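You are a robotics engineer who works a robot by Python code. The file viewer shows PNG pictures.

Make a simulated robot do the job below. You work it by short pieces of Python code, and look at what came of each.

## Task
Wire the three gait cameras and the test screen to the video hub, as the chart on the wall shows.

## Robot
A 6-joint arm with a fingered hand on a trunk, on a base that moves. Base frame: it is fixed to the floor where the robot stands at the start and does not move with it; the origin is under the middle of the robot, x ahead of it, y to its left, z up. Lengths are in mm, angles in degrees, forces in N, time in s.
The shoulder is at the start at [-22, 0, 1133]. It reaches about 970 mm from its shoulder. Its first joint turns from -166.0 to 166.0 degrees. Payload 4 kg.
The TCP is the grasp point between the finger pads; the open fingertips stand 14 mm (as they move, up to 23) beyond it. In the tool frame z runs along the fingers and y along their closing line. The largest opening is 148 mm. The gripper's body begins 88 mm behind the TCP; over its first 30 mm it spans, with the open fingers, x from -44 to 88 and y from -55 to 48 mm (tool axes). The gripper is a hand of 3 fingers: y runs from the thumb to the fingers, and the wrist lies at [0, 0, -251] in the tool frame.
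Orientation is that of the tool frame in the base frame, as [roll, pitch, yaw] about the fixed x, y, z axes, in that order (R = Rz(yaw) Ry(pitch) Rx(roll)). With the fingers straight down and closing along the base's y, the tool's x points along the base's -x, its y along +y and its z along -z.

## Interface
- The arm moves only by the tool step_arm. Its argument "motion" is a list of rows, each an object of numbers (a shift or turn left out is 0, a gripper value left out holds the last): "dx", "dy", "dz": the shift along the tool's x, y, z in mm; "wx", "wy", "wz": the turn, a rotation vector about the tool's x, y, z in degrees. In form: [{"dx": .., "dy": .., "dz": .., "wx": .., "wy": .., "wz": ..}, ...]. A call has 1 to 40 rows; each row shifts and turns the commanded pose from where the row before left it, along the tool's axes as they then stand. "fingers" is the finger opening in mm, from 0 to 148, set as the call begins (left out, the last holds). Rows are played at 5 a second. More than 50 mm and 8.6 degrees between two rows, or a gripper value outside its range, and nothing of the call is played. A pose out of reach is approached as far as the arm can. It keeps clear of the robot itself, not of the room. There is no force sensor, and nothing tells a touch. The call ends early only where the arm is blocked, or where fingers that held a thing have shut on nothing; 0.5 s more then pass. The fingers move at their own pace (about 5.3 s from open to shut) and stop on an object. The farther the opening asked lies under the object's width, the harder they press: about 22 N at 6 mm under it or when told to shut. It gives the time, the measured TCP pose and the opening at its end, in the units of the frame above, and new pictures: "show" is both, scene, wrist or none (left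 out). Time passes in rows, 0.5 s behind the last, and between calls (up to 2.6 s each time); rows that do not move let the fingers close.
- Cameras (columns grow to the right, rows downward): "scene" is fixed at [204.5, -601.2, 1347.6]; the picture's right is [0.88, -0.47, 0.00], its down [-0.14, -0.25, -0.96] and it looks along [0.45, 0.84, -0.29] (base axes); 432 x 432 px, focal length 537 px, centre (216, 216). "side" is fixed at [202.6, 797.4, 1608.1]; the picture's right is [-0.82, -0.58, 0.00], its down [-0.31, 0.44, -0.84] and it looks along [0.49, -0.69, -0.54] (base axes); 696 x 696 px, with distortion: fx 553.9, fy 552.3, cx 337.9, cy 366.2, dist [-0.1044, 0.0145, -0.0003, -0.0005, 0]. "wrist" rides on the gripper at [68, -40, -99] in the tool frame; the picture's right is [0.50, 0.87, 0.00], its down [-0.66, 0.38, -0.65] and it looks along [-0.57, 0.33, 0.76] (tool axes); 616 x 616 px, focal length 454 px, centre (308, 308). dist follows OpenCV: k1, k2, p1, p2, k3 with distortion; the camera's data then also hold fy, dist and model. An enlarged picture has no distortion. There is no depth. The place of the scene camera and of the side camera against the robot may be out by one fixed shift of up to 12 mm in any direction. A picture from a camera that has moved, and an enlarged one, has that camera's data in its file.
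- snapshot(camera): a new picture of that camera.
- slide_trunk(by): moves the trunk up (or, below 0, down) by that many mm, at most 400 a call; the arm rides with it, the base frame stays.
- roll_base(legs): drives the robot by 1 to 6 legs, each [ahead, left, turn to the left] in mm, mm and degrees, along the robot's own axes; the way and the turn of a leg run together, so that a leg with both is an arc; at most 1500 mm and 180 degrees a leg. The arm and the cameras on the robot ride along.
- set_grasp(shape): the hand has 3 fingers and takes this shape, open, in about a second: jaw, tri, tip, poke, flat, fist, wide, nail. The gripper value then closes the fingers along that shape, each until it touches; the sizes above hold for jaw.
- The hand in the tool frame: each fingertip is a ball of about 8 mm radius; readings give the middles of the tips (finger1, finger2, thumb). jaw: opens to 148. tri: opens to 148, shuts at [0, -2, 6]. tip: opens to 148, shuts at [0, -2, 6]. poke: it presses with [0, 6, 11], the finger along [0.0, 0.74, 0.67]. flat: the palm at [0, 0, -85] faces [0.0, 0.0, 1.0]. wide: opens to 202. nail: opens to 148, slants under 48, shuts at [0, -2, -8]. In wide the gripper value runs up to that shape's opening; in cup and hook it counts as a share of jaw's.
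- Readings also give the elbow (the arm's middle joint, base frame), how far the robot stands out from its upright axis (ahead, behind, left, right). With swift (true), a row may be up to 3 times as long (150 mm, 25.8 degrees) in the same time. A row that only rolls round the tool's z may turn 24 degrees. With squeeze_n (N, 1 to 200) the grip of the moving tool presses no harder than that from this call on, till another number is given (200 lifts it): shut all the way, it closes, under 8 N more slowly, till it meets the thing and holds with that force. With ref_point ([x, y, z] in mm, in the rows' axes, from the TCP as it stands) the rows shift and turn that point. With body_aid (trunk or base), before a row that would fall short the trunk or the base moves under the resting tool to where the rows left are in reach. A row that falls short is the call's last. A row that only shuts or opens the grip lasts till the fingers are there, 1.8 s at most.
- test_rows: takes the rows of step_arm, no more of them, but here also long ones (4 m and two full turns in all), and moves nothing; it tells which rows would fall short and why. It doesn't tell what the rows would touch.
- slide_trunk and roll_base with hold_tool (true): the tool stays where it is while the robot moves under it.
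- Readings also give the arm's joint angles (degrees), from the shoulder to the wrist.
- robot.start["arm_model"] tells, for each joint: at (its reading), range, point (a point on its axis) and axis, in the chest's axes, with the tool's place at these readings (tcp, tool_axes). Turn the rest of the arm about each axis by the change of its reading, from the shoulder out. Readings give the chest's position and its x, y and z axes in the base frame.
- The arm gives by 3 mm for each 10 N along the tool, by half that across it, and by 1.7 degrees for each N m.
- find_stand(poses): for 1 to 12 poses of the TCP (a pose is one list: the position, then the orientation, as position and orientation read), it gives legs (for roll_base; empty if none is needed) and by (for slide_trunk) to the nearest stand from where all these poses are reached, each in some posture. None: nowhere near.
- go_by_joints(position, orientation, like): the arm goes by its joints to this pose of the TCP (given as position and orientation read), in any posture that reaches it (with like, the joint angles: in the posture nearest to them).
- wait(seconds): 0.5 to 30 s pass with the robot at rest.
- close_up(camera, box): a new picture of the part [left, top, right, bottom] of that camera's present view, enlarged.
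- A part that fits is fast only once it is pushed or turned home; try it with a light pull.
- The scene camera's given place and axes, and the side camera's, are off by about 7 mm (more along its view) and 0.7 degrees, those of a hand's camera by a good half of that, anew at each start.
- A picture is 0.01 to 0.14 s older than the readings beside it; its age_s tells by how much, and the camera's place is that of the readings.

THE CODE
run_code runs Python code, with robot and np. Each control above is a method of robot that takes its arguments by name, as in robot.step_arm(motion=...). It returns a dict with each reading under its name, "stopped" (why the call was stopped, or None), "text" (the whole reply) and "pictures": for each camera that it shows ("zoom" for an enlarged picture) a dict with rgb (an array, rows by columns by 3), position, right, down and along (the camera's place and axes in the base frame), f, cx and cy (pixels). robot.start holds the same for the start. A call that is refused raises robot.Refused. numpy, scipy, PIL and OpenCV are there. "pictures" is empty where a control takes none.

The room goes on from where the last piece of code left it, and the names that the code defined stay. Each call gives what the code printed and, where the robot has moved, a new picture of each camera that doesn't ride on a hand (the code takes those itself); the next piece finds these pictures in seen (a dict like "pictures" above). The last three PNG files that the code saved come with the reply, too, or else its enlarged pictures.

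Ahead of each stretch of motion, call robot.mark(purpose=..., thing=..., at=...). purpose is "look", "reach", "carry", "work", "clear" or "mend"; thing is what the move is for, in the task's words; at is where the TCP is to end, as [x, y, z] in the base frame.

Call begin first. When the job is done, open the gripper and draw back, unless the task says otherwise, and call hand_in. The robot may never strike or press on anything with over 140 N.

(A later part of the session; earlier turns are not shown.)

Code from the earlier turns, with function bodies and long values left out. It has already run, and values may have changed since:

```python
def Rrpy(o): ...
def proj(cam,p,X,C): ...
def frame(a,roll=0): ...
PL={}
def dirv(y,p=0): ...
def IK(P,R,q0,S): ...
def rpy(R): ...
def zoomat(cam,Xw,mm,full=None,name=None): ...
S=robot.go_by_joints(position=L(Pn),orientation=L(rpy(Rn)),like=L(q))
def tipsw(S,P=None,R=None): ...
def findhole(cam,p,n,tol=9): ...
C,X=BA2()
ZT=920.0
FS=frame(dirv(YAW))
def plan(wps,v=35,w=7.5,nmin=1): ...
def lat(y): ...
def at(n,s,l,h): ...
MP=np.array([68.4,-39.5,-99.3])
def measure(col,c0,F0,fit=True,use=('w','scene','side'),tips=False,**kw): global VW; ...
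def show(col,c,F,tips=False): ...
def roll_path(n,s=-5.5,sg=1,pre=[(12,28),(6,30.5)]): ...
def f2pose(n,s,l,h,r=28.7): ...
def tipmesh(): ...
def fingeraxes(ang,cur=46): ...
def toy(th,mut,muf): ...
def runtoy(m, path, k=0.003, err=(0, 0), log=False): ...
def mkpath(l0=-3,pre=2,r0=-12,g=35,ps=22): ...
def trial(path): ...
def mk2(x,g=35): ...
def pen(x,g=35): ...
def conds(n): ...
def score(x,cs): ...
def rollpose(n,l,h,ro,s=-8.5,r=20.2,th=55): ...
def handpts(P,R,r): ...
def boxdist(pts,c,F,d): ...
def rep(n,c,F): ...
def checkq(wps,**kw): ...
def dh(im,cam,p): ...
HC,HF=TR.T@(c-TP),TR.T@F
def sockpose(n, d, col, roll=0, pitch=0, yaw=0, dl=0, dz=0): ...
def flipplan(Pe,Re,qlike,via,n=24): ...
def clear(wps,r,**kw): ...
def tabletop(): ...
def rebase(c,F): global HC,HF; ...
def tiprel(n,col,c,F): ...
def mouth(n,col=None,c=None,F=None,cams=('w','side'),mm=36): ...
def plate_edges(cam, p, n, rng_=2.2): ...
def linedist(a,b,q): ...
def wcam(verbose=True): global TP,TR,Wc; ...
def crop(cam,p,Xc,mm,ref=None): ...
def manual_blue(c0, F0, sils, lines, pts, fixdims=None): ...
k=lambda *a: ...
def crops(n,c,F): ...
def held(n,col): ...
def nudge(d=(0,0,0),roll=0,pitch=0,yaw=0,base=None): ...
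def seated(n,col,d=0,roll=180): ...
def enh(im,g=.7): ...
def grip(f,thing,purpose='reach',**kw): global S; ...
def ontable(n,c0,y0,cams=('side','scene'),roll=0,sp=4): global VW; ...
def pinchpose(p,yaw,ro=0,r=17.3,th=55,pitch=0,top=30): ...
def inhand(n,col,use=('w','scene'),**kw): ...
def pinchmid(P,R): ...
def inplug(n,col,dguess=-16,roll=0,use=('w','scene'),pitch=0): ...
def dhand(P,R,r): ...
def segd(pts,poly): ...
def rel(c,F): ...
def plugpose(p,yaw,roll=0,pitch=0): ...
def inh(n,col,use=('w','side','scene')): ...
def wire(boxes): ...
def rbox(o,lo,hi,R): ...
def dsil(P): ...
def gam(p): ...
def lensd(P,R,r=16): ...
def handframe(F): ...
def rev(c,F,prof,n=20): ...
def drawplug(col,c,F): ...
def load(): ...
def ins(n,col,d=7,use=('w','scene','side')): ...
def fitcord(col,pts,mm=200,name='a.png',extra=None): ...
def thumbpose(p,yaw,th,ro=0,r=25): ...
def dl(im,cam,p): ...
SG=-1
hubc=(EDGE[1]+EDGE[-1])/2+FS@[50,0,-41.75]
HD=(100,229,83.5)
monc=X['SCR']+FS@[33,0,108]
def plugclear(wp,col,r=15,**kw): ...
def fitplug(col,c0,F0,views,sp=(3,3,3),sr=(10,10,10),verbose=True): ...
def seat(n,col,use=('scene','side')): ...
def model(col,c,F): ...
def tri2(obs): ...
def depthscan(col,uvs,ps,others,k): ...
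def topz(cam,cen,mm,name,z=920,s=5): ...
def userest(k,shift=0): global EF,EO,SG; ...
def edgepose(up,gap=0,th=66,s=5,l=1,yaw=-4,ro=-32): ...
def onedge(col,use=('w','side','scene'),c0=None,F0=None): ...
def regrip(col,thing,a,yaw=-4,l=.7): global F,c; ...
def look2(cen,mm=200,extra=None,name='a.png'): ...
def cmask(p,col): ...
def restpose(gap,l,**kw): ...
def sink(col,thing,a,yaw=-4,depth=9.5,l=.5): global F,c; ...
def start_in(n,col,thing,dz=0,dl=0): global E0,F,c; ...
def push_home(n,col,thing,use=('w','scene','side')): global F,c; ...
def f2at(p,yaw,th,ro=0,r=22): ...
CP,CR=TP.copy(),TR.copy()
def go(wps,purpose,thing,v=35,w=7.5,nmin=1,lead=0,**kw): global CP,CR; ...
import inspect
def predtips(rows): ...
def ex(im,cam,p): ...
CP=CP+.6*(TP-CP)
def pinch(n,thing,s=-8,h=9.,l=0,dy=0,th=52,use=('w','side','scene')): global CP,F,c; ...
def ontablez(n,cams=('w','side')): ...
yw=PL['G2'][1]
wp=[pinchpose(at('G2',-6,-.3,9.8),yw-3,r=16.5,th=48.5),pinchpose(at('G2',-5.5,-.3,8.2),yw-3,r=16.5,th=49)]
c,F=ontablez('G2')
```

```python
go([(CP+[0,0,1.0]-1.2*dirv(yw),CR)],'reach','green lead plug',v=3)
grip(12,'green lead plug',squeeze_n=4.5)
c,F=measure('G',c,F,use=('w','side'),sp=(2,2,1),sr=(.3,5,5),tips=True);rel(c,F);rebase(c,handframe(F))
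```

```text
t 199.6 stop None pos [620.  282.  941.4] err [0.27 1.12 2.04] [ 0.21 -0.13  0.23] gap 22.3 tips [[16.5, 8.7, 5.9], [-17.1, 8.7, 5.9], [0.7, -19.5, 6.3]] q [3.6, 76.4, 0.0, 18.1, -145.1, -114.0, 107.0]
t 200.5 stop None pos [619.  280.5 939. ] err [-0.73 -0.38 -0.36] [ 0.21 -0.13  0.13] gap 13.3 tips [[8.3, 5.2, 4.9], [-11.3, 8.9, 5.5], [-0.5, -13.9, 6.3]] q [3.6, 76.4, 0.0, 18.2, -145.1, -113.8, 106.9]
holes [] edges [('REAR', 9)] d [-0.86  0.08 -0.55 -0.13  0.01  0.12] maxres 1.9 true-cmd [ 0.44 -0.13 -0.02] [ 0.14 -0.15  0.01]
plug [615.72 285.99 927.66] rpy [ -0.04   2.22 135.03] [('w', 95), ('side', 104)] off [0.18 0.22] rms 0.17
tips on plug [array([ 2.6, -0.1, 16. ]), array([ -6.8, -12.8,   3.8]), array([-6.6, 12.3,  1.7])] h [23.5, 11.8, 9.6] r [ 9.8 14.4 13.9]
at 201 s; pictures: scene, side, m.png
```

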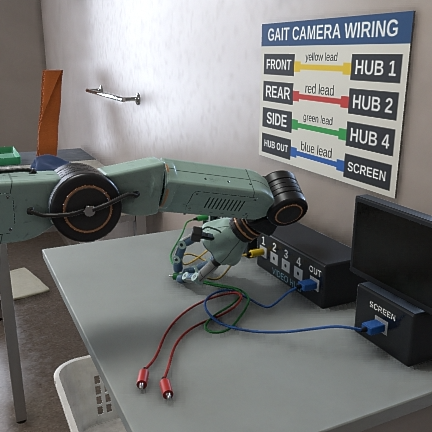

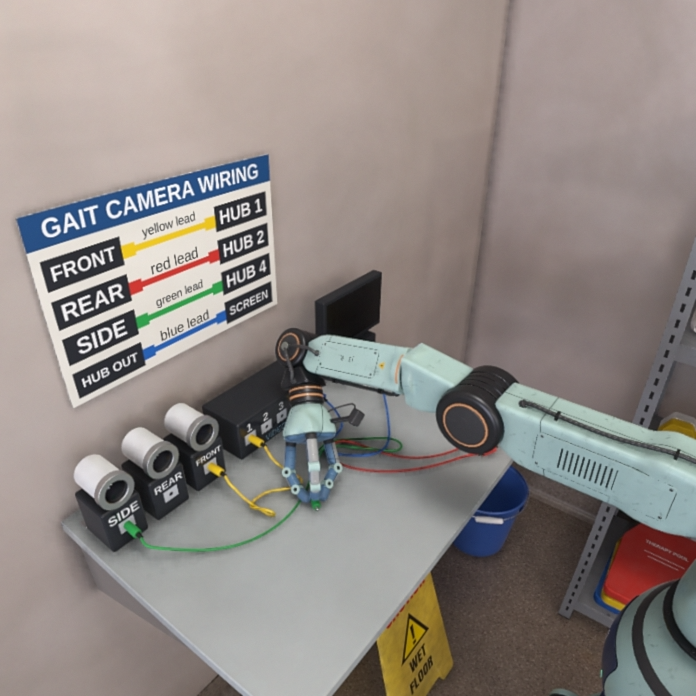

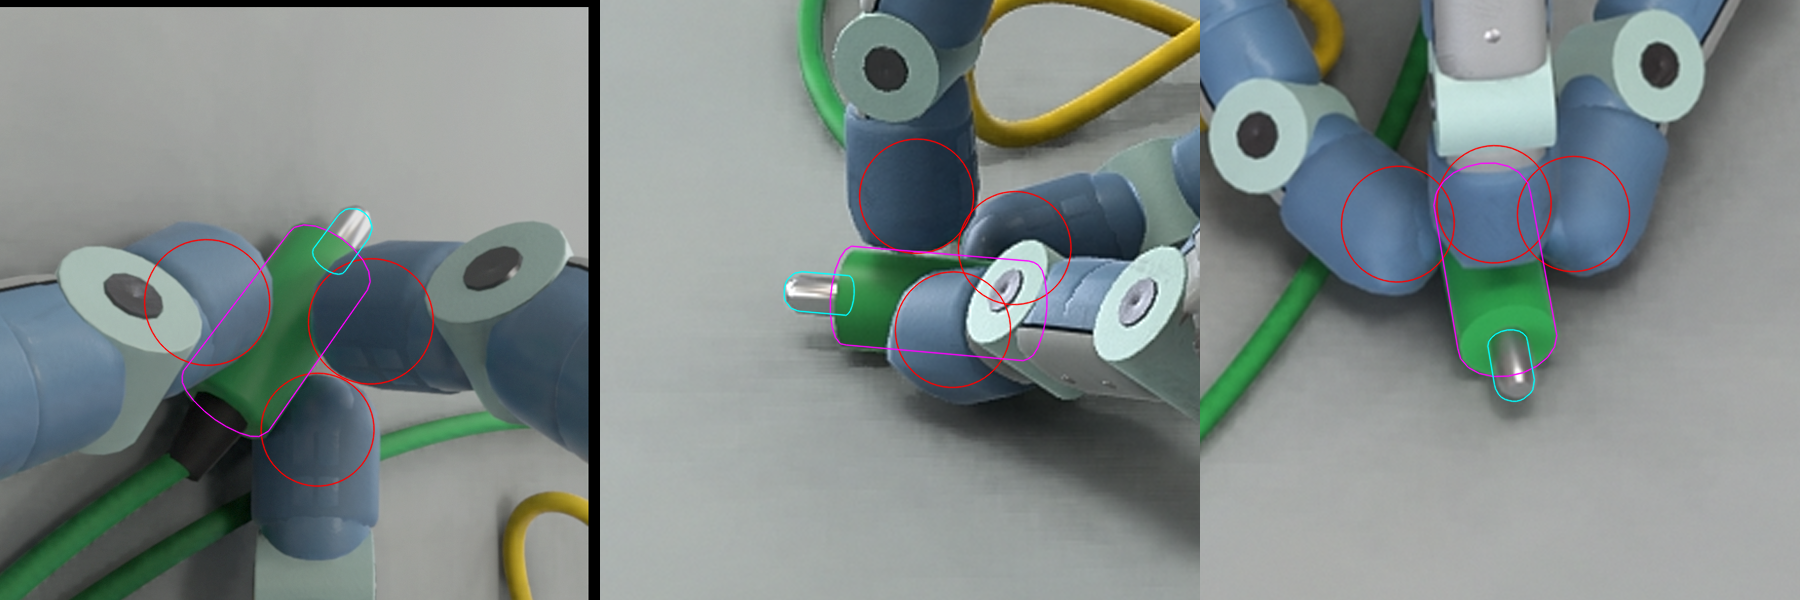

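```python
userest('hubF',0)
m=pinchmid(TP,TR);a=c+F[:,0]*((m-c)@F[:,0]);ah=TR.T@(a-TP)
wp=[pinchpose(m+[3,-3,14],yw-4,r=16.5,th=49),pinchpose((690,250,985),110,ro=-10,r=16.5,th=52),pinchpose((755,250,1018),96,ro=-20,r=16.5,th=57),restpose(6,0,ro=-26,th=62,yaw=0),restpose(0,0,yaw=-5)]
checkq(wp,v=22,w=7);plugclear(wp,'G',v=22,w=7);print(robot.test_rows(motion=plan(wp,22,7)[1])['text'])
o=plan(wp,22,7)[0]
print('wrist',[np.round(P+R@[0,0,-251]).tolist() for P,R in o[::2]],[round(boxdist(np.array([P+R@[0,0,-251]]),monc,FS,(26,206,130)),0) for P,R in o],[round(boxdist(np.array([P+R@[0,0,-z] for z in range(100,260,10)]),hubc,FS,HD),0) for P,R in o])
P,R=wp[-1];Fh=EF@Rrpy([-32,0,-5]);P=P-9.5*Fh[:,2];hp=handpts(P,R,17);print(np.round(hp[[0,7,15,23,24,31,39,47,48,55,63,71]]),P+R@MP,P+R@[0,0,-251],IK(P,R,S['joint angles'],S))
```

```text
n 12 q end [  13.   97.  -24. -110.  -86.  128.] min [   4.   78.  -24. -144. -117.  109.] max [  13.   97.   15. -110.  -86.  129.] min|J6| 86.0
plug-hub [157.5, 153.9, 139.8, 118.4, 95.4, 74.9, 54.0, 34.1, 12.2, 4.2, 0.3, 0.0] 
finger-hub [88.3, 85.4, 76.7, 66.7, 53.2, 38.7, 33.6, 28.2, 20.4, 14.6, 12.5, 12.4] lens 57.9 monitor 147.8
every row is in reach
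fingertips at the last pose, as now bent (base frame): [[779.0, 260.0, 1025.0], [797.0, 254.0, 1020.0], [776.0, 256.0, 1005.0]]
wrist [[749.0, 142.0, 1109.0], [748.0, 115.0, 1134.0], [733.0, 60.0, 1145.0], [729.0, 42.0, 1159.0], [727.0, 34.0, 1147.0], [701.0, 33.0, 1111.0]] [np.float64(136.0), np.float64(132.0), np.float64(112.0), np.float64(90.0), np.float64(80.0), np.float64(78.0), np.float64(78.0), np.float64(77.0), np.float64(73.0), np.float64(84.0), np.float64(97.0), np.float64(101.0)] [np.float64(92.0), np.float64(99.0), np.float64(103.0), np.float64(102.0), np.float64(96.0), np.float64(92.0), np.float64(91.0), np.float64(89.0), np.float64(78.0), np.float64(68.0), np.float64(63.0), np.float64(62.0)]
[[ 740.  190. 1071.]
 [ 752.  238. 1061.]
 [ 769.  259. 1039.]
 [ 780.  265. 1022.]
 [ 790.  161. 1045.]
 [ 816.  201. 1028.]
 [ 813.  234. 1016.]
 [ 804.  252. 1010.]
 [ 737.  168. 1011.]
 [ 748.  210.  986.]
 [ 766.  240.  987.]
 [ 779.  255.  995.]] [ 678.11  190.99 1039.68] [ 701.78   31.84 1097.67] (array([  12.96,   64.09,    0.  ,   45.62, -103.55,  -74.95,   92.27]), np.float64(5.939069199083458e-05))
at 201 s; pictures: scene, side
```

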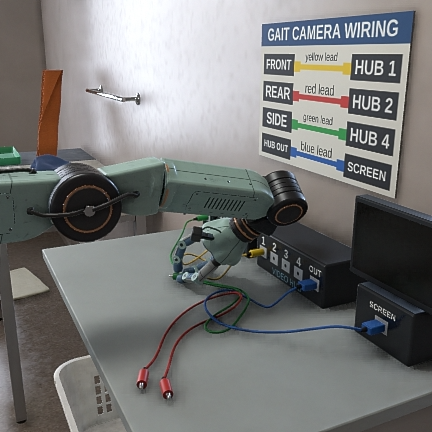

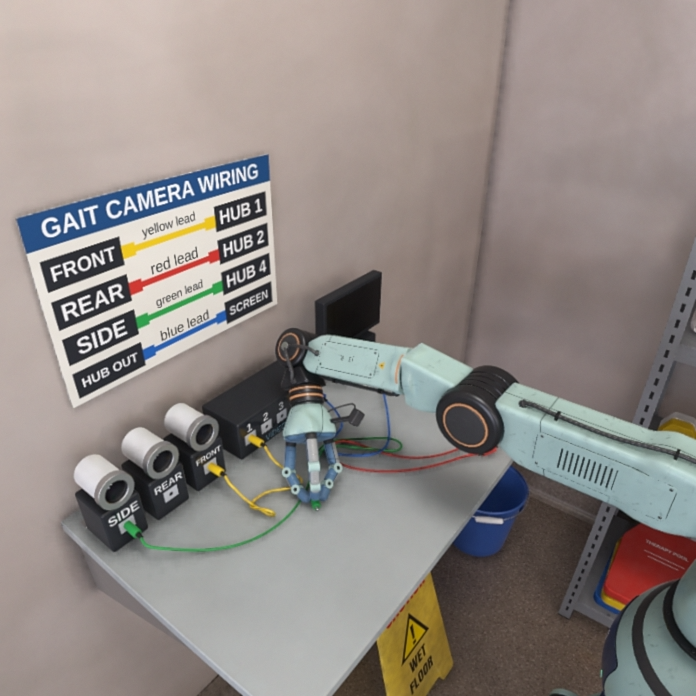

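```python
w0=pinchpose(m+[1,-1,12],yw-6,r=16.5,th=49)
wp=[pinchpose((675,258,985),103,ro=-12,r=16.5,th=54),pinchpose((758,252,1024),90,ro=-24,r=16.5,th=59),restpose(11,0,ro=-28,th=63,yaw=-3),restpose(0,0,yaw=-5)]
checkq([w0]+wp,v=22,w=7);plugclear([w0]+wp,'G',v=22,w=7)
o=plan([w0]+wp,22,7)[0];dm=[int(boxdist(np.array([P+R@[0,0,-251]]),monc,FS,(26,206,130))) for P,R in o];print(dm)
assert min(dm)>85
go([w0],'carry','green lead plug',v=8)
print(S['finger_gap'])
c,F=measure('G',CP+CR@HC,CR@HF,use=('w','side'),sp=(3,3,3),sr=(.3,12,12),tips=True);rel(c,F)
```

```text
n 13 q end [  13.   62.   48. -103.  -75.   91.] min [   4.   56.   21. -145. -112.   91.] max [  13.   75.   55. -103.  -75.  107.] min|J6| 75.0
plug-hub [157.9, 156.1, 147.8, 134.3, 118.1, 101.5, 83.3, 62.7, 42.7, 24.4, 10.3, 3.1, 0.0] 
finger-hub [89.2, 89.5, 88.0, 85.1, 77.8, 65.4, 53.4, 45.5, 37.2, 30.5, 19.0, 13.5, 12.4] lens 58.1 monitor 147.8
[135, 131, 120, 112, 112, 114, 113, 110, 105, 98, 90, 99, 101]
t 201.4 stop None pos [620.7 281.4 952.3] err [-0.3   0.22 -0.54] [ 0.22 -0.05 -0.07] gap 13.0 tips [[8.1, 3.7, 3.4], [-11.3, 8.9, 5.5], [-0.5, -13.9, 6.3]] q [4.2, 70.7, 0.0, 28.0, -144.4, -109.3, 106.7]
13.0
holes [] edges [('REAR', 11)] d [-0.3   0.41  0.29 -0.16  0.01  0.07] maxres 1.0 true-cmd [-0.08 -0.19  0.04] [ 0.19 -0.05 -0.18]
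plug [616.76 286.47 941.46] rpy [  1.71   0.04 133.  ] [('w', 90), ('side', 118)] off [0.16 0.2 ] rms 0.18
tips on plug [array([ 1.5,  1.6, 15.9]), array([ -6.9, -12.6,   4.2]), array([-6.3, 12.5,  1.3])] h [37.4, 25.3, 23.1] r [ 8.9 14.4 13.9]
at 201 s; pictures: scene, side, m.png
```

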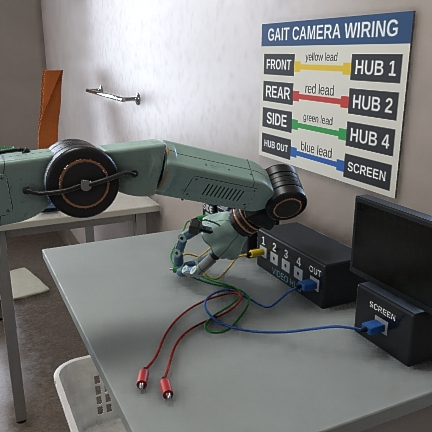

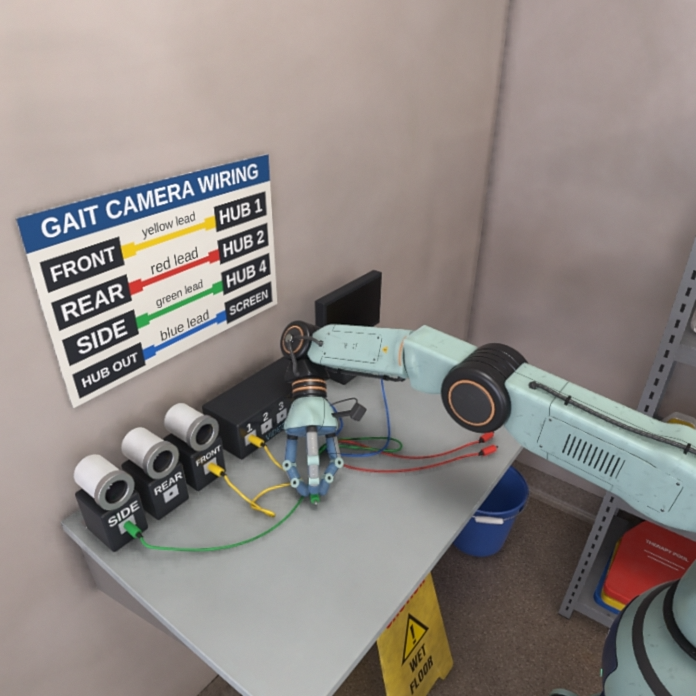

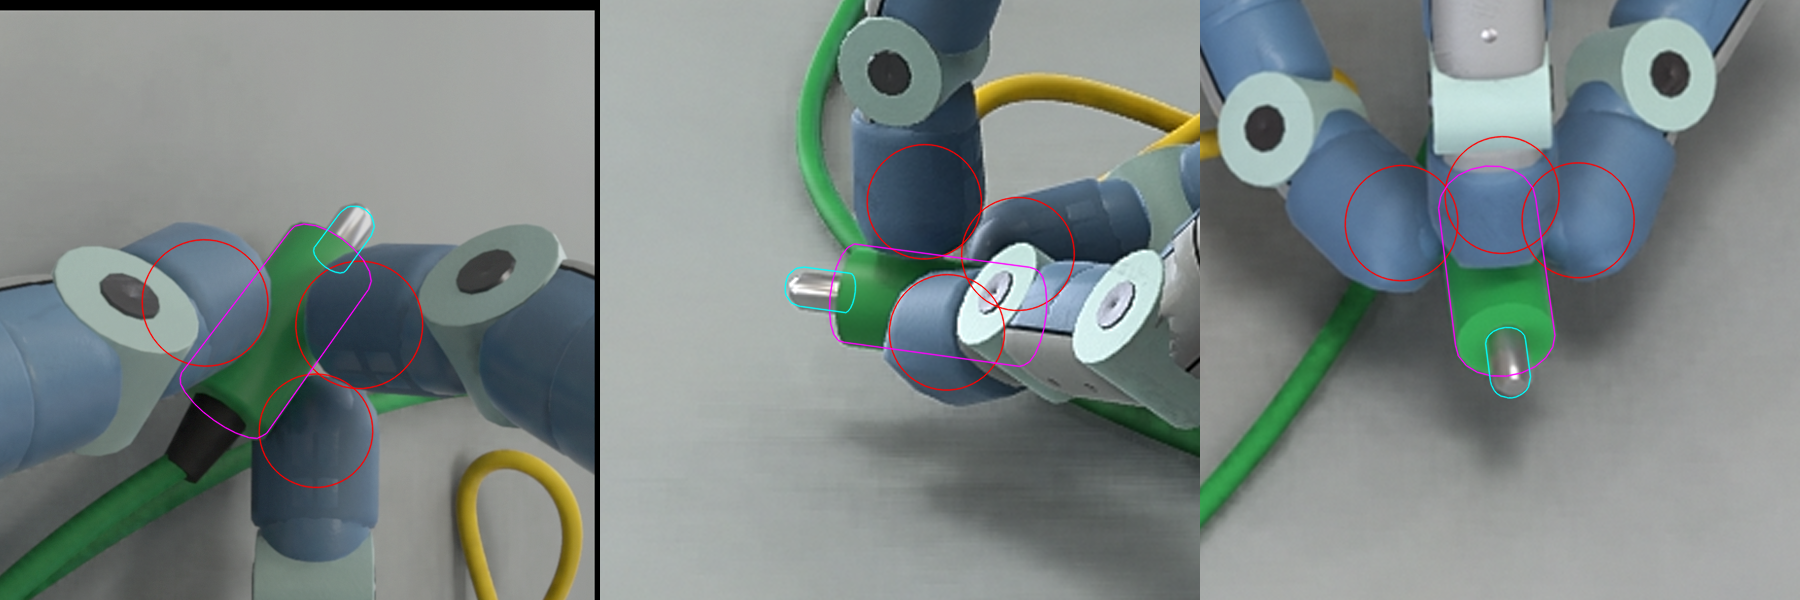

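```python
m=pinchmid(TP,TR);a=c+F[:,0]*((m-c)@F[:,0]);ah=TR.T@(a-TP);rebase(c,handframe(F))
wp=[pinchpose((675,258,985),103,ro=-12,r=16.5,th=54),pinchpose((758,252,1024),90,ro=-24,r=16.5,th=59),restpose(10,0,ro=-28,th=63,yaw=-3),restpose(0,0,yaw=-5)]
go(wp,'carry','green lead plug',v=22,w=7)
F0=EF@Rrpy([-32,0,-3]);c,F,a=onedge('G',c0=EO+EF@[6,0,7]+7*F0[:,0],F0=F0)
```

```text
t 204.3 stop None pos [ 780.6  253.7 1019.4] err [0.07 1.1  0.35] [-0.15 -0.21 -0.25] gap 11.3 tips [[7.2, 3.6, 3.9], [-10.7, 9.8, 5.8], [-0.3, -13.1, 5.7]] q [13.0, 61.8, 0.0, 48.8, -103.4, -74.5, 91.2]
holes [] edges [('FRONT', 13), ('H1', 12)] d [-0.38  1.12  0.29 -0.17  0.06 -0.08] maxres 2.4 true-cmd [ 1.42 -0.34  0.31] [-0.25 -0.22 -0.33]
plug [ 789.36  262.04 1011.63] rpy [-32.04  -0.31  87.41] [('w', 47), ('scene', 0), ('side', 101)] off [0.09 0.   0.53] rms 0.27
tips on plug [array([-2.9,  2.3, 15.6]), array([ -7.9, -12.2,   4.3]), array([-7.3, 12.8,  1.1])] h [103.9, 101.4, 86.2] r [ 8.  14.5 13.1]
axis at pinch vs edge [ 5.18 -1.82  8.2 ] angles [-30.06  -0.31  -0.02] tips vs edge [array([ 9.8,  8. , 20.5]), array([  4.8, -10.2,  18. ]), array([5.5, 9.8, 2.8])] theta 62.7
at 204 s; pictures: scene, side, m.png
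```

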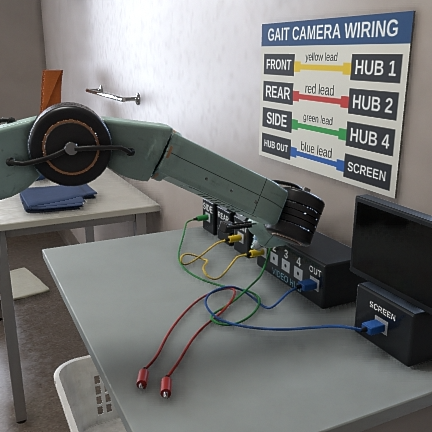

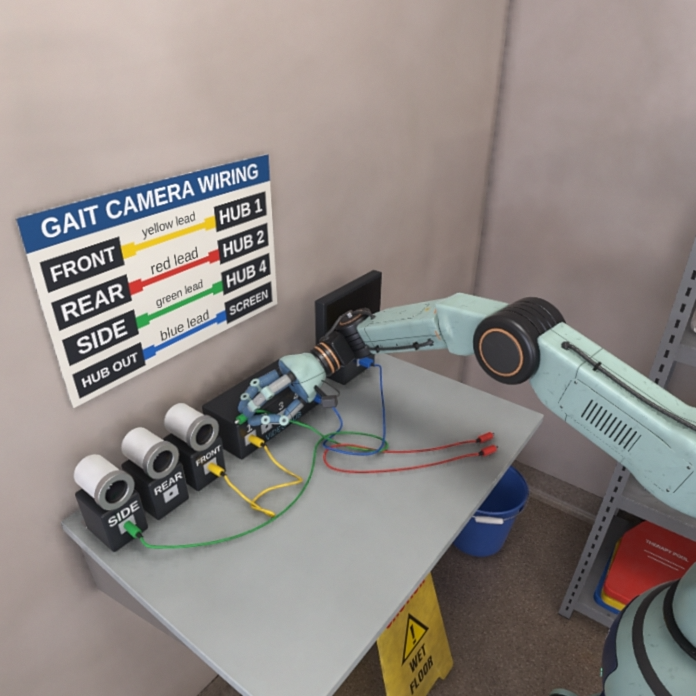

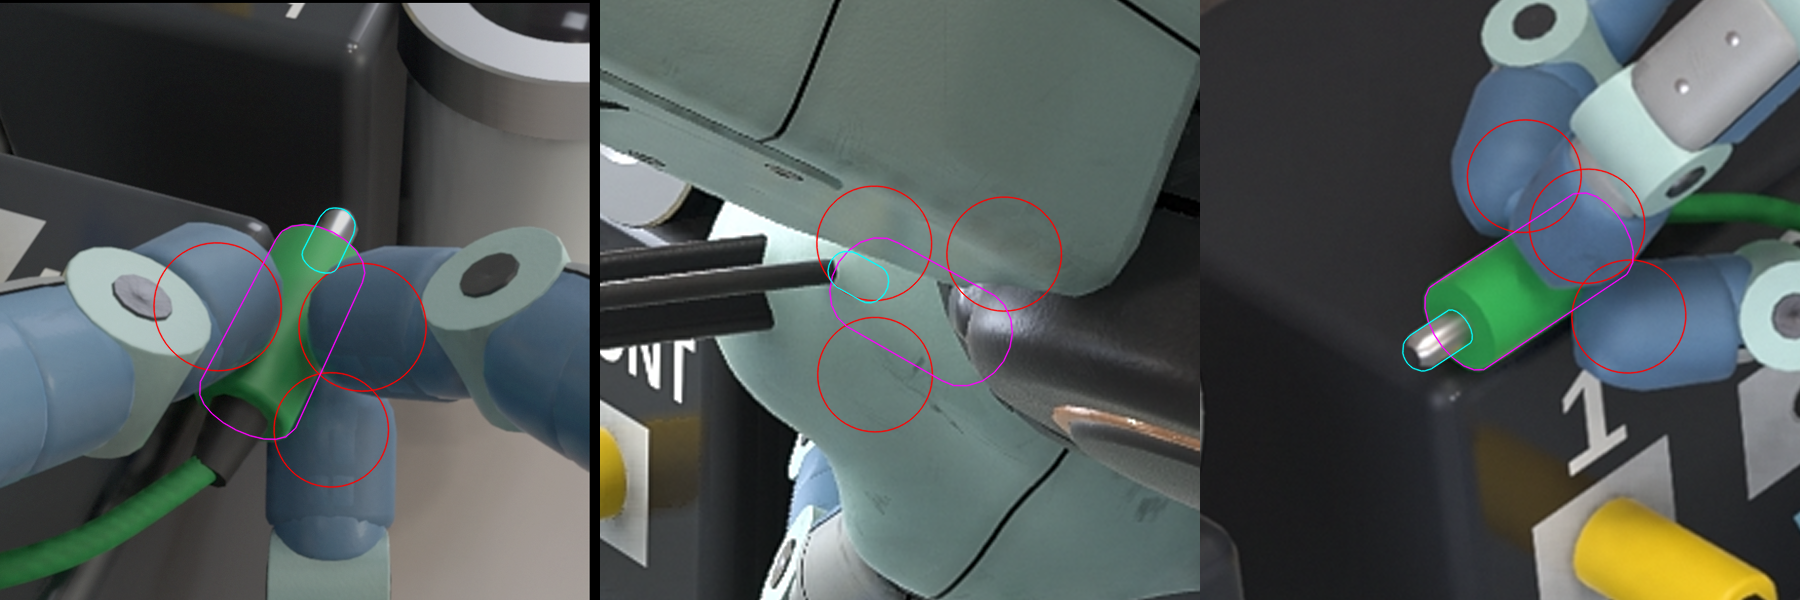

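```python
a2=a-EF@[0,0,.6]
print(sink('G','green lead plug',a2,yaw=-5,l=-.2))
```

```text
t 205.7 stop None pos [ 782.9  252.1 1012.7] err [-1.    0.09  2.3 ] [-0.25 -0.03 -0.07] gap 18.0 tips [[10.5, 7.5, 4.8], [-13.7, 10.5, 5.4], [-0.8, -17.4, 6.3]] q [13.0, 63.1, 0.0, 47.4, -103.5, -74.5, 91.4]
holes [] edges [('FRONT', 25), ('H1', 9)] d [-0.23 -0.1   0.37 -0.08 -0.04 -0.  ] maxres 1.8 true-cmd [ 0.09 -0.55  1.53] [-0.33 -0.1  -0.25]
plug [ 790.67  262.1  1011.05] rpy [-31.92   0.42  69.41] [('w', 94), ('scene', 0), ('side', 89)] off [0.04 0.   0.5 ] rms 0.23
tips on plug [array([-3.9,  1.3, 13. ]), array([ -6.2, -13.1,  -6.6]), array([-11.8,  17.1,  -7.9])] h [100.8, 93.4, 74.7] r [12.9 17.3 17.4]
axis at pinch vs edge [ 4.35 -0.33  7.72] angles [-35.95   0.42 -18.02] tips vs edge [array([12. ,  6.3, 17.4]), array([  2.6, -14.9,  10. ]), array([ 4.4,  9.4, -8.7])] theta 73.0
t 206.8 stop None pos [ 784.   251.8 1011.5] err [ 0.1  -0.21  1.1 ] [-0.13  0.01 -0.11] gap 13.1 tips [[10.1, 5.4, 4.3], [-11.7, 8.2, 4.9], [0.5, -9.4, 3.7]] q [13.0, 63.1, 0.0, 47.4, -103.4, -74.5, 91.4]
holes [] edges [('FRONT', 25), ('H1', 14)] d [-0.24  0.78  0.11 -0.02 -0.01 -0.  ] maxres 1.3 true-cmd [0.67 0.25 1.47] [-0.13 -0.12 -0.23]
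plug [ 790.    262.42 1011.51] rpy [-36.31   4.51  64.97] [('w', 19), ('scene', 0), ('side', 88)] off [0.01 0.   0.44] rms 0.26
tips on plug [array([-5.3,  2.1, 10.4]), array([ -5.2, -10.8,  -7.4]), array([-10.5,   9.8,  -4.6])] h [99.0, 92.4, 82.8] r [11.5 14.3  9.4]
axis at pinch vs edge [5.98 0.54 8.73] angles [-36.42   4.51 -22.46] tips vs edge [array([11.8,  6.7, 15.6]), array([  3.5, -12.6,   9. ]), array([ 4.8,  6.6, -0.6])] theta 79.1
True
at 207 s; pictures: scene, side, m.png
```

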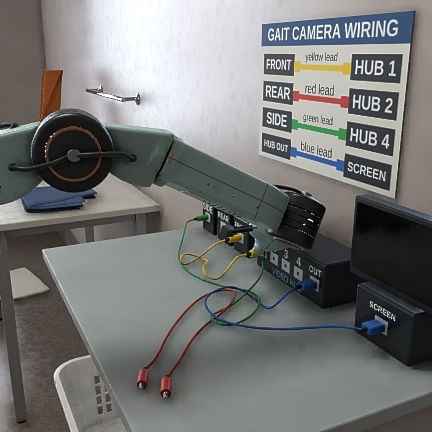

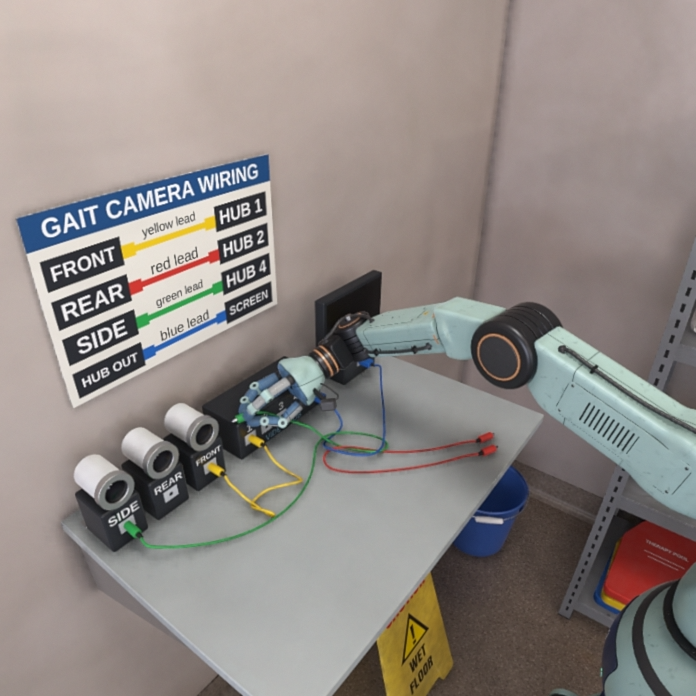

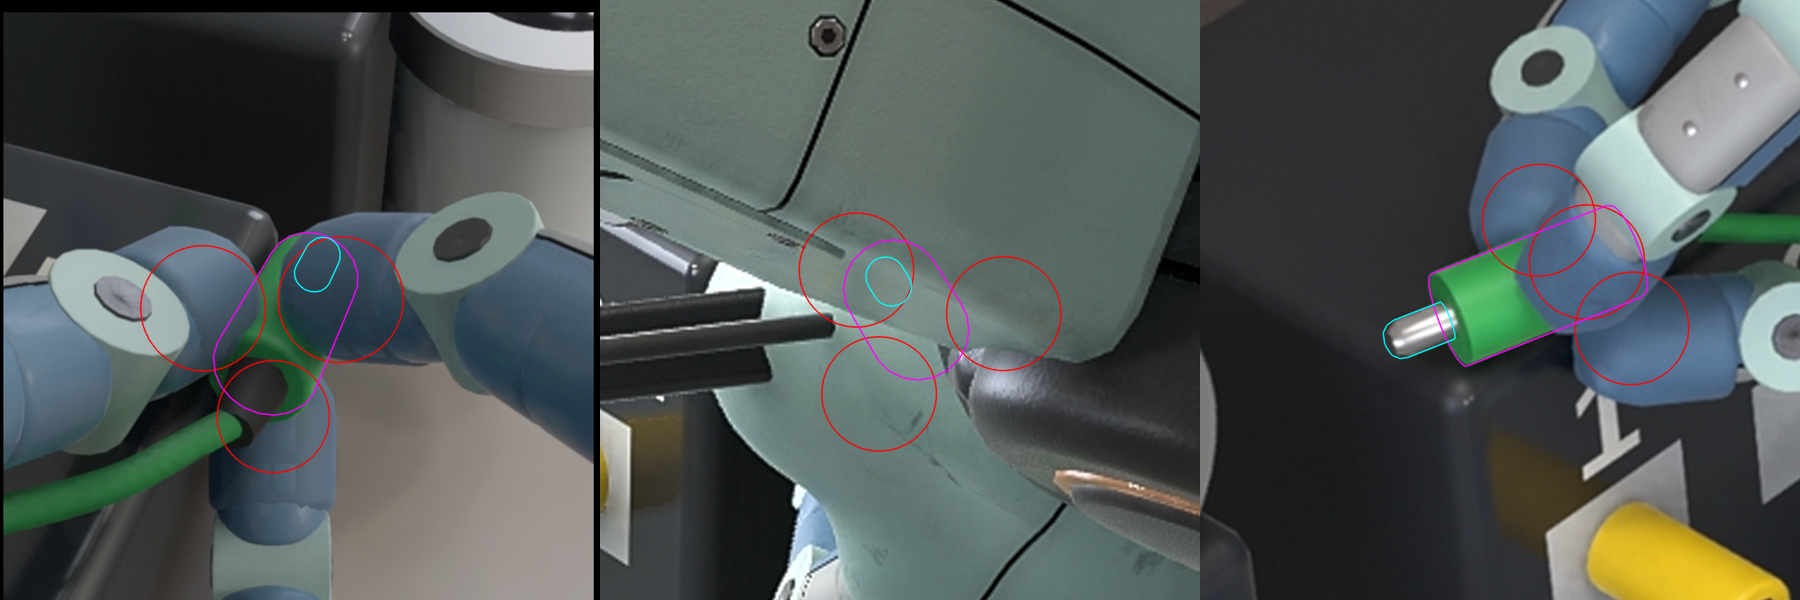

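```python
rebase(c,handframe(F));print(np.degrees(np.arccos(HF[2,0])),rpy(HF.T))
for ro in (-20,-10,0,10):
    P,R=sockpose('H4',13,'G',roll=ro);hp=handpts(P,R,[11.5,14.3,9.4]);print(ro,hp[24:48,2].min()-ZT,hp[48:,2].min()-ZT,P+R@[0,0,-251],P+R@MP,IK(P,R,[-5,50,0,90,0,-30,60],S)[0].round(0))
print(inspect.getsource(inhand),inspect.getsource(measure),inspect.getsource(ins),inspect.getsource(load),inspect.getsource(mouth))
look2((660,140,950),260)
```

```text
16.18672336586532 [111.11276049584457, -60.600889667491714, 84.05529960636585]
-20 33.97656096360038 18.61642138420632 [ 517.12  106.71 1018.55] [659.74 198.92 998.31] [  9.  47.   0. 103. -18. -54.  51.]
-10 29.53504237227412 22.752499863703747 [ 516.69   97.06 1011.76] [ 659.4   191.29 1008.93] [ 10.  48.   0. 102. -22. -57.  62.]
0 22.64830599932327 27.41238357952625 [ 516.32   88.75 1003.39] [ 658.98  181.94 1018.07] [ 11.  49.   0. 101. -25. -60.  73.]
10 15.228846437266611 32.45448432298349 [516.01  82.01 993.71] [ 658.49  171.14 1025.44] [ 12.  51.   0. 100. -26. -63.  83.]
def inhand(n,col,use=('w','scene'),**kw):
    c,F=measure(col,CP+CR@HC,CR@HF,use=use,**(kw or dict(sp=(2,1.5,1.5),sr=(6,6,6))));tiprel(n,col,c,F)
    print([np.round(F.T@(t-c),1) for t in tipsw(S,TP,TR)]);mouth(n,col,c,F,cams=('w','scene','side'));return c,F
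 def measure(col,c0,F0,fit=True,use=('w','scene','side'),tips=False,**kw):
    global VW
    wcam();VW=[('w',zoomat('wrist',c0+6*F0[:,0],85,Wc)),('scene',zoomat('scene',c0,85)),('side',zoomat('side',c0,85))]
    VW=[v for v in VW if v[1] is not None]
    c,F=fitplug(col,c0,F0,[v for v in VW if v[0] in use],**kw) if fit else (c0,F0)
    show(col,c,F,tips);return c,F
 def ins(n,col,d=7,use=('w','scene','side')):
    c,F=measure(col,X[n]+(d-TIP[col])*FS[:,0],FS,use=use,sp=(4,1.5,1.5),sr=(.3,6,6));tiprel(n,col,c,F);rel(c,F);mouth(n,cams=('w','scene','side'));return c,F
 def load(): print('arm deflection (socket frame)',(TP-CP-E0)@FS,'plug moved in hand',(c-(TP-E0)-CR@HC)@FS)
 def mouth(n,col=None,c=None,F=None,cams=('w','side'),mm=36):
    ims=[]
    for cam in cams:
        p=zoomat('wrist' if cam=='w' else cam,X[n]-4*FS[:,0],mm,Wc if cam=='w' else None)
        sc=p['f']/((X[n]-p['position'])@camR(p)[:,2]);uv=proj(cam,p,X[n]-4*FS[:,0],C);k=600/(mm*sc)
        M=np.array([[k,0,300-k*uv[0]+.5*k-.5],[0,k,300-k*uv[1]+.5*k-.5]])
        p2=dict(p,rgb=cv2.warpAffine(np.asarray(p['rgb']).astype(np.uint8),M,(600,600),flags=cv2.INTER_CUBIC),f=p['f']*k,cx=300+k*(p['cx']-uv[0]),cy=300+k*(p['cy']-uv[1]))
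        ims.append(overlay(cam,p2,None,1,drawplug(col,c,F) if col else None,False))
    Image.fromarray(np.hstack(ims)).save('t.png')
at 207 s; pictures: a.png
```

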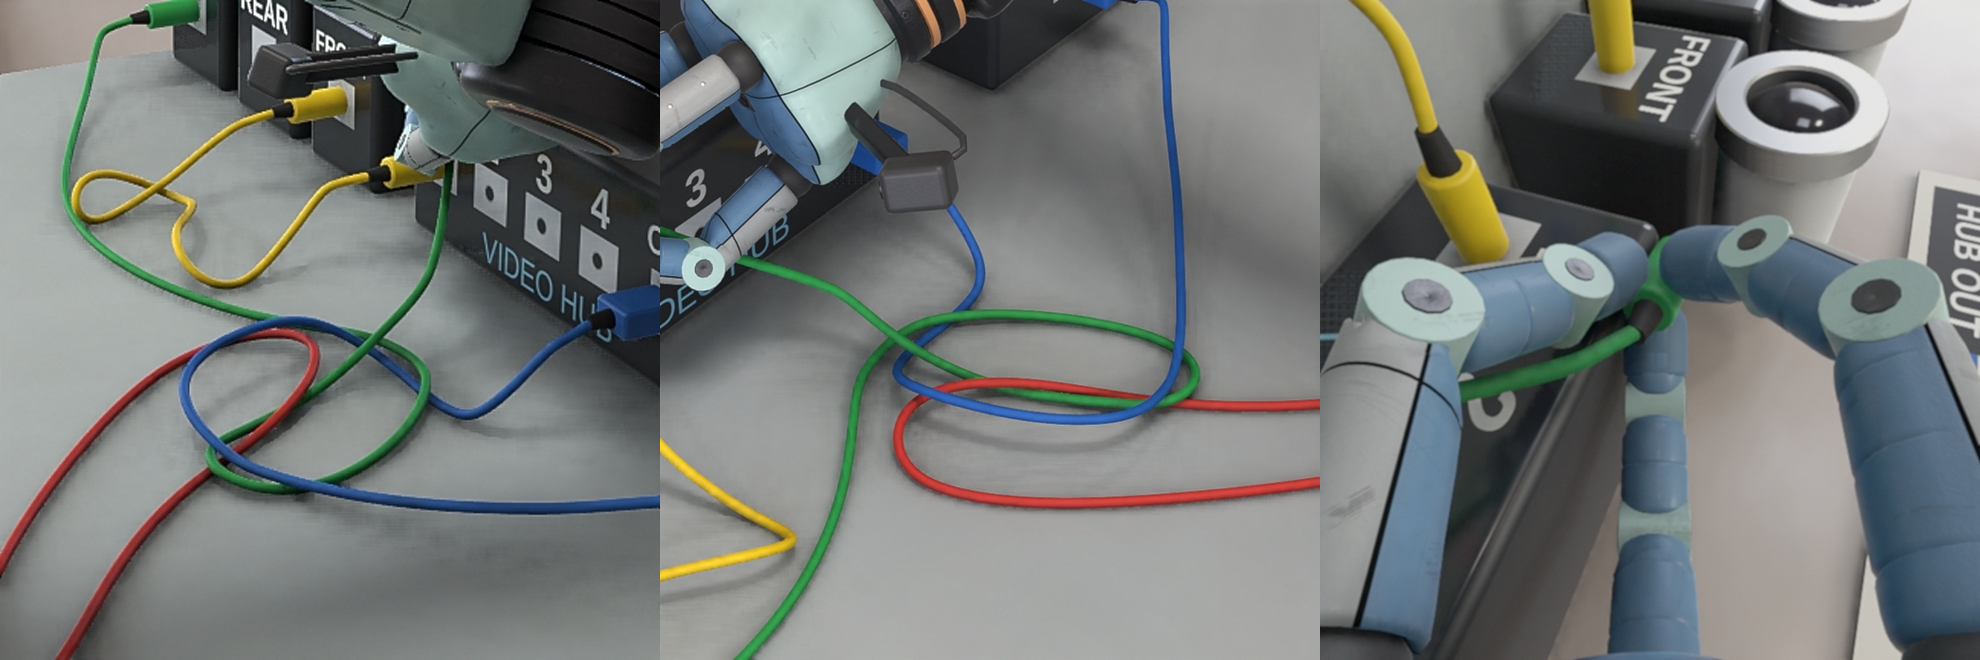

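```python
up=(EF@Rrpy([-32*SG,0,-4*SG]))[:,2]
wp=[(CP+9*up,CR),plugpose((762,215,1030),42,-26,2),plugpose((738,150,1000),6,-15),sockpose('H4',-12,'G',roll=-13,dz=6),sockpose('H4',-7,'G',roll=-13)]
checkq(wp,v=20,w=6);plugclear(wp,'G',r=12,v=20,w=6);clear(wp,12,v=20,w=6)
go(wp,'carry','green lead plug',v=20,w=6)
c,F=inh('H4','G')
```

```text
n 17 q end [ 10.  46. 106. -21. -59.  58.] min [  10.   40.   48. -103.  -75.   58.] max [ 16.  63. 109. -21. -56.  91.] min|J6| 56.0
plug-hub [3.5, 8.5, 12.6, 16.2, 18.4, 19.7, 20.3, 20.2, 19.7, 19.3, 19.4, 20.1, 20.8, 19.5, 14.7, 10.0, 7.3] 
finger-hub [9.5, 14.8, 18.9, 22.7, 26.0, 29.0, 31.8, 34.5, 37.4, 40.4, 43.4, 46.3, 48.0, 47.1, 41.7, 36.9, 34.2] lens 58.9 monitor 122.9
min finger height, finger-panel, cam height, cam-panel, wrist height [ 20.12 -23.8   85.89 110.    93.97]
t 210.7 stop None pos [740.5 132.7 957.6] err [ 0.94  0.1  -0.96] [ 0.05 -0.03  0.08] gap 13.1 tips [[9.4, 3.6, 4.1], [-11.7, 8.2, 4.9], [0.5, -9.4, 3.7]] q [10.3, 46.6, 0.0, 106.4, -20.7, -58.8, 57.7]
holes ['H3'] edges [('H3', 35), ('H4', 15), ('OUT', 15), ('SCR', 18)] d [-0.82  0.44  0.39 -0.06 -0.08 -0.06] maxres 1.4 true-cmd [ 1.01 -0.35 -0.98] [ 0.02 -0.05  0.06]
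plug [751.63 130.94 957.15] rpy [-13.1   -1.56   4.04] [('w', 22), ('scene', 61), ('side', 59)] off [0.02 0.05 0.38] rms 0.23
tip in socket frame [-6.92  3.4  -2.21] centre [-29.95   0.73  -2.84] angles [-13.1   -1.56   6.61]
[array([-4.8,  3.7, 10. ]), array([ -6.2, -10.3,  -6.4]), array([-9.2, 10.7, -3.4])]
at 211 s; pictures: scene, side, m.png, t.png
```

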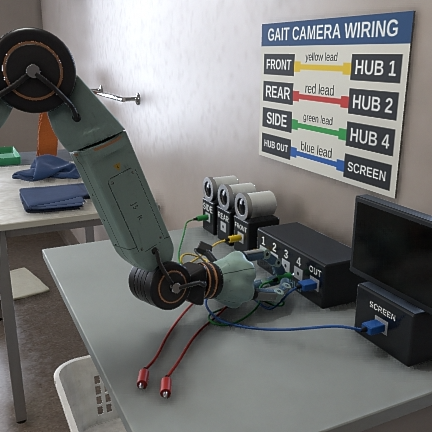

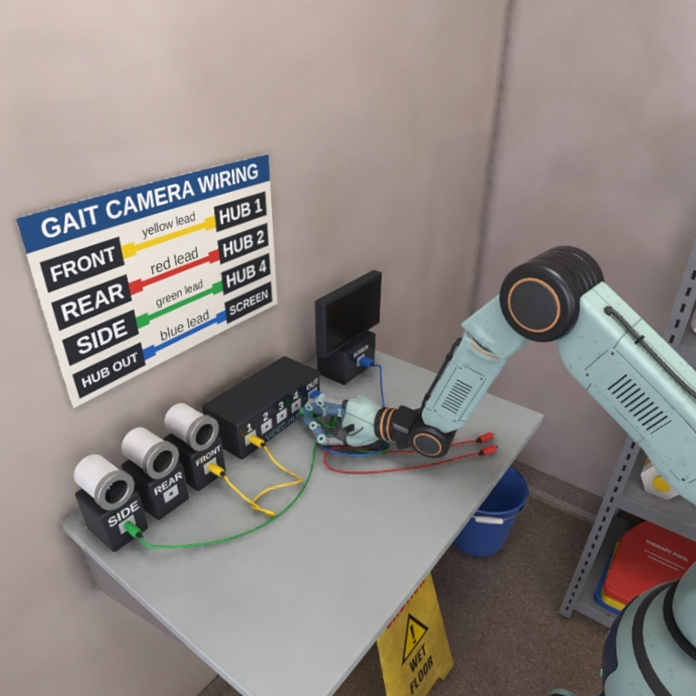

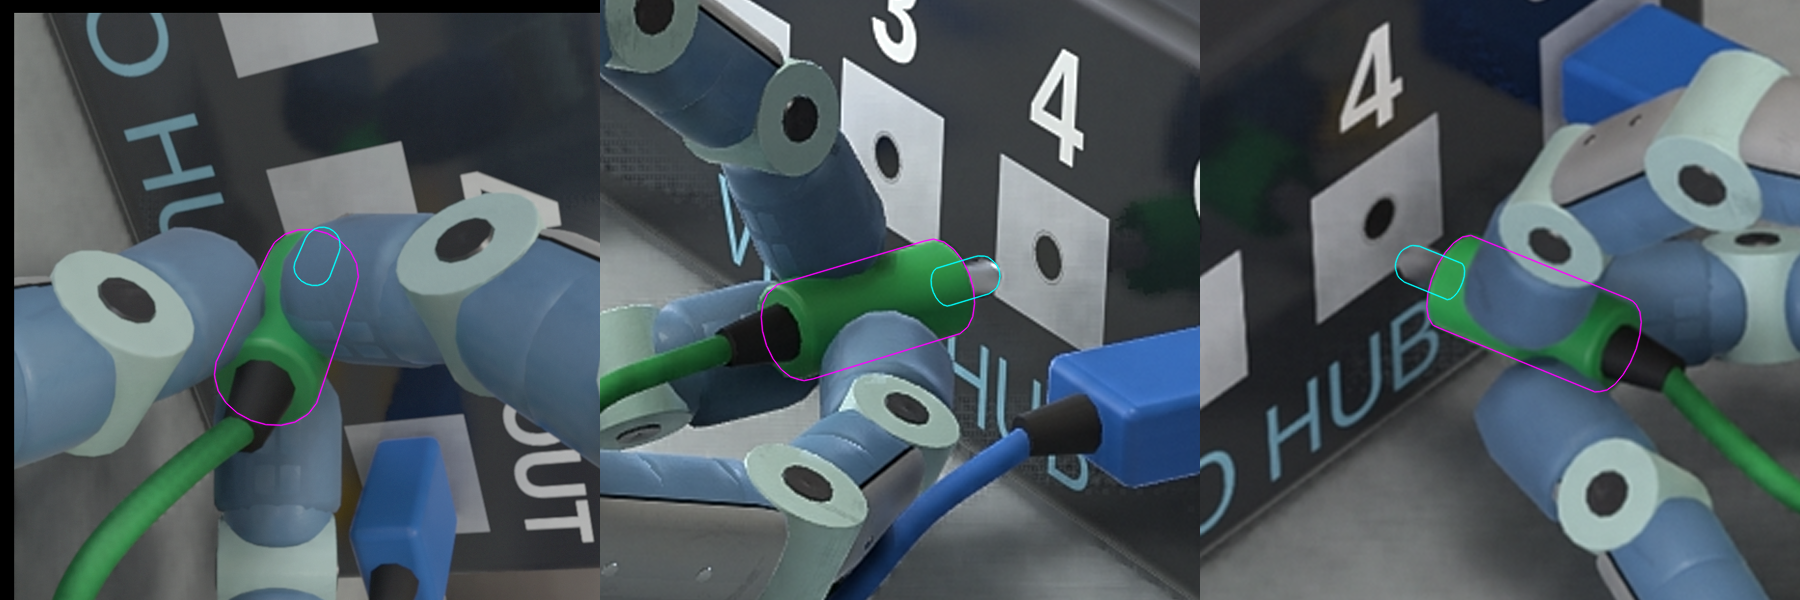

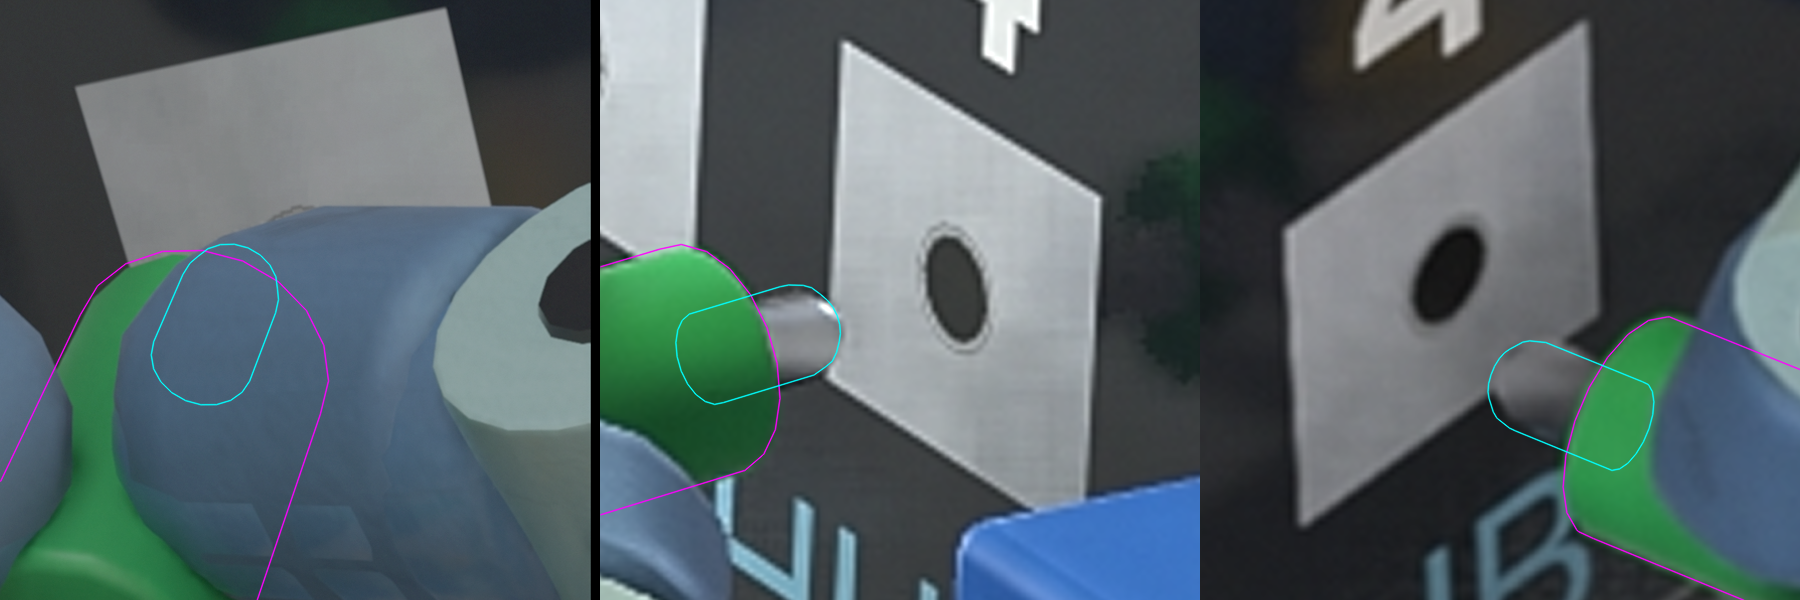

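```python
for cam in ('scene','side'):
    p=zoomat(cam,X['H4'],50);b=findhole(cam,p,'H4');sc=p['f']/np.linalg.norm(X['H4']-p['position']);print(cam,(b[0]-proj(cam,p,X['H4'],C))/sc if b is not None else None)
rebase(c,frame(F[:,0],0))
go([sockpose('H4',-3,'G',dz=-.6)],'carry','green lead plug',v=3,w=3)
c,F=inh('H4','G')
```

```text
scene [-0.01  0.03]
side [-0.09 -0.02]
t 211.9 stop None pos [744.1 133.5 961.3] err [0.51 0.42 0.18] [-0.3   0.16  0.16] gap 13.1 tips [[9.4, 3.6, 4.1], [-11.7, 8.2, 4.9], [0.5, -9.4, 3.7]] q [6.9, 44.9, 0.0, 107.2, -9.6, -55.1, 53.5]
holes ['H3'] edges [('H3', 35), ('H4', 12), ('OUT', 10), ('SCR', 18)] d [-0.04  0.46 -0.31 -0.09 -0.    0.14] maxres 1.0 true-cmd [ 0.43  0.01 -0.44] [-0.28  0.2   0.19]
plug [755.15 130.94 959.42] rpy [ 0.05 -3.39 -4.55] [('w', 14), ('scene', 66), ('side', 53)] off [-0.01  0.07  0.01] rms 0.18
tip in socket frame [-3.29  0.09  0.8 ] centre [-26.43   0.89  -0.58] angles [ 0.05 -3.39 -1.98]
[array([-4.7,  5.3,  9.7]), array([ -6.3, -12.2,  -2.9]), array([-10.2,   8.9,  -4.7])]
at 212 s; pictures: scene, side, m.png, t.png
```

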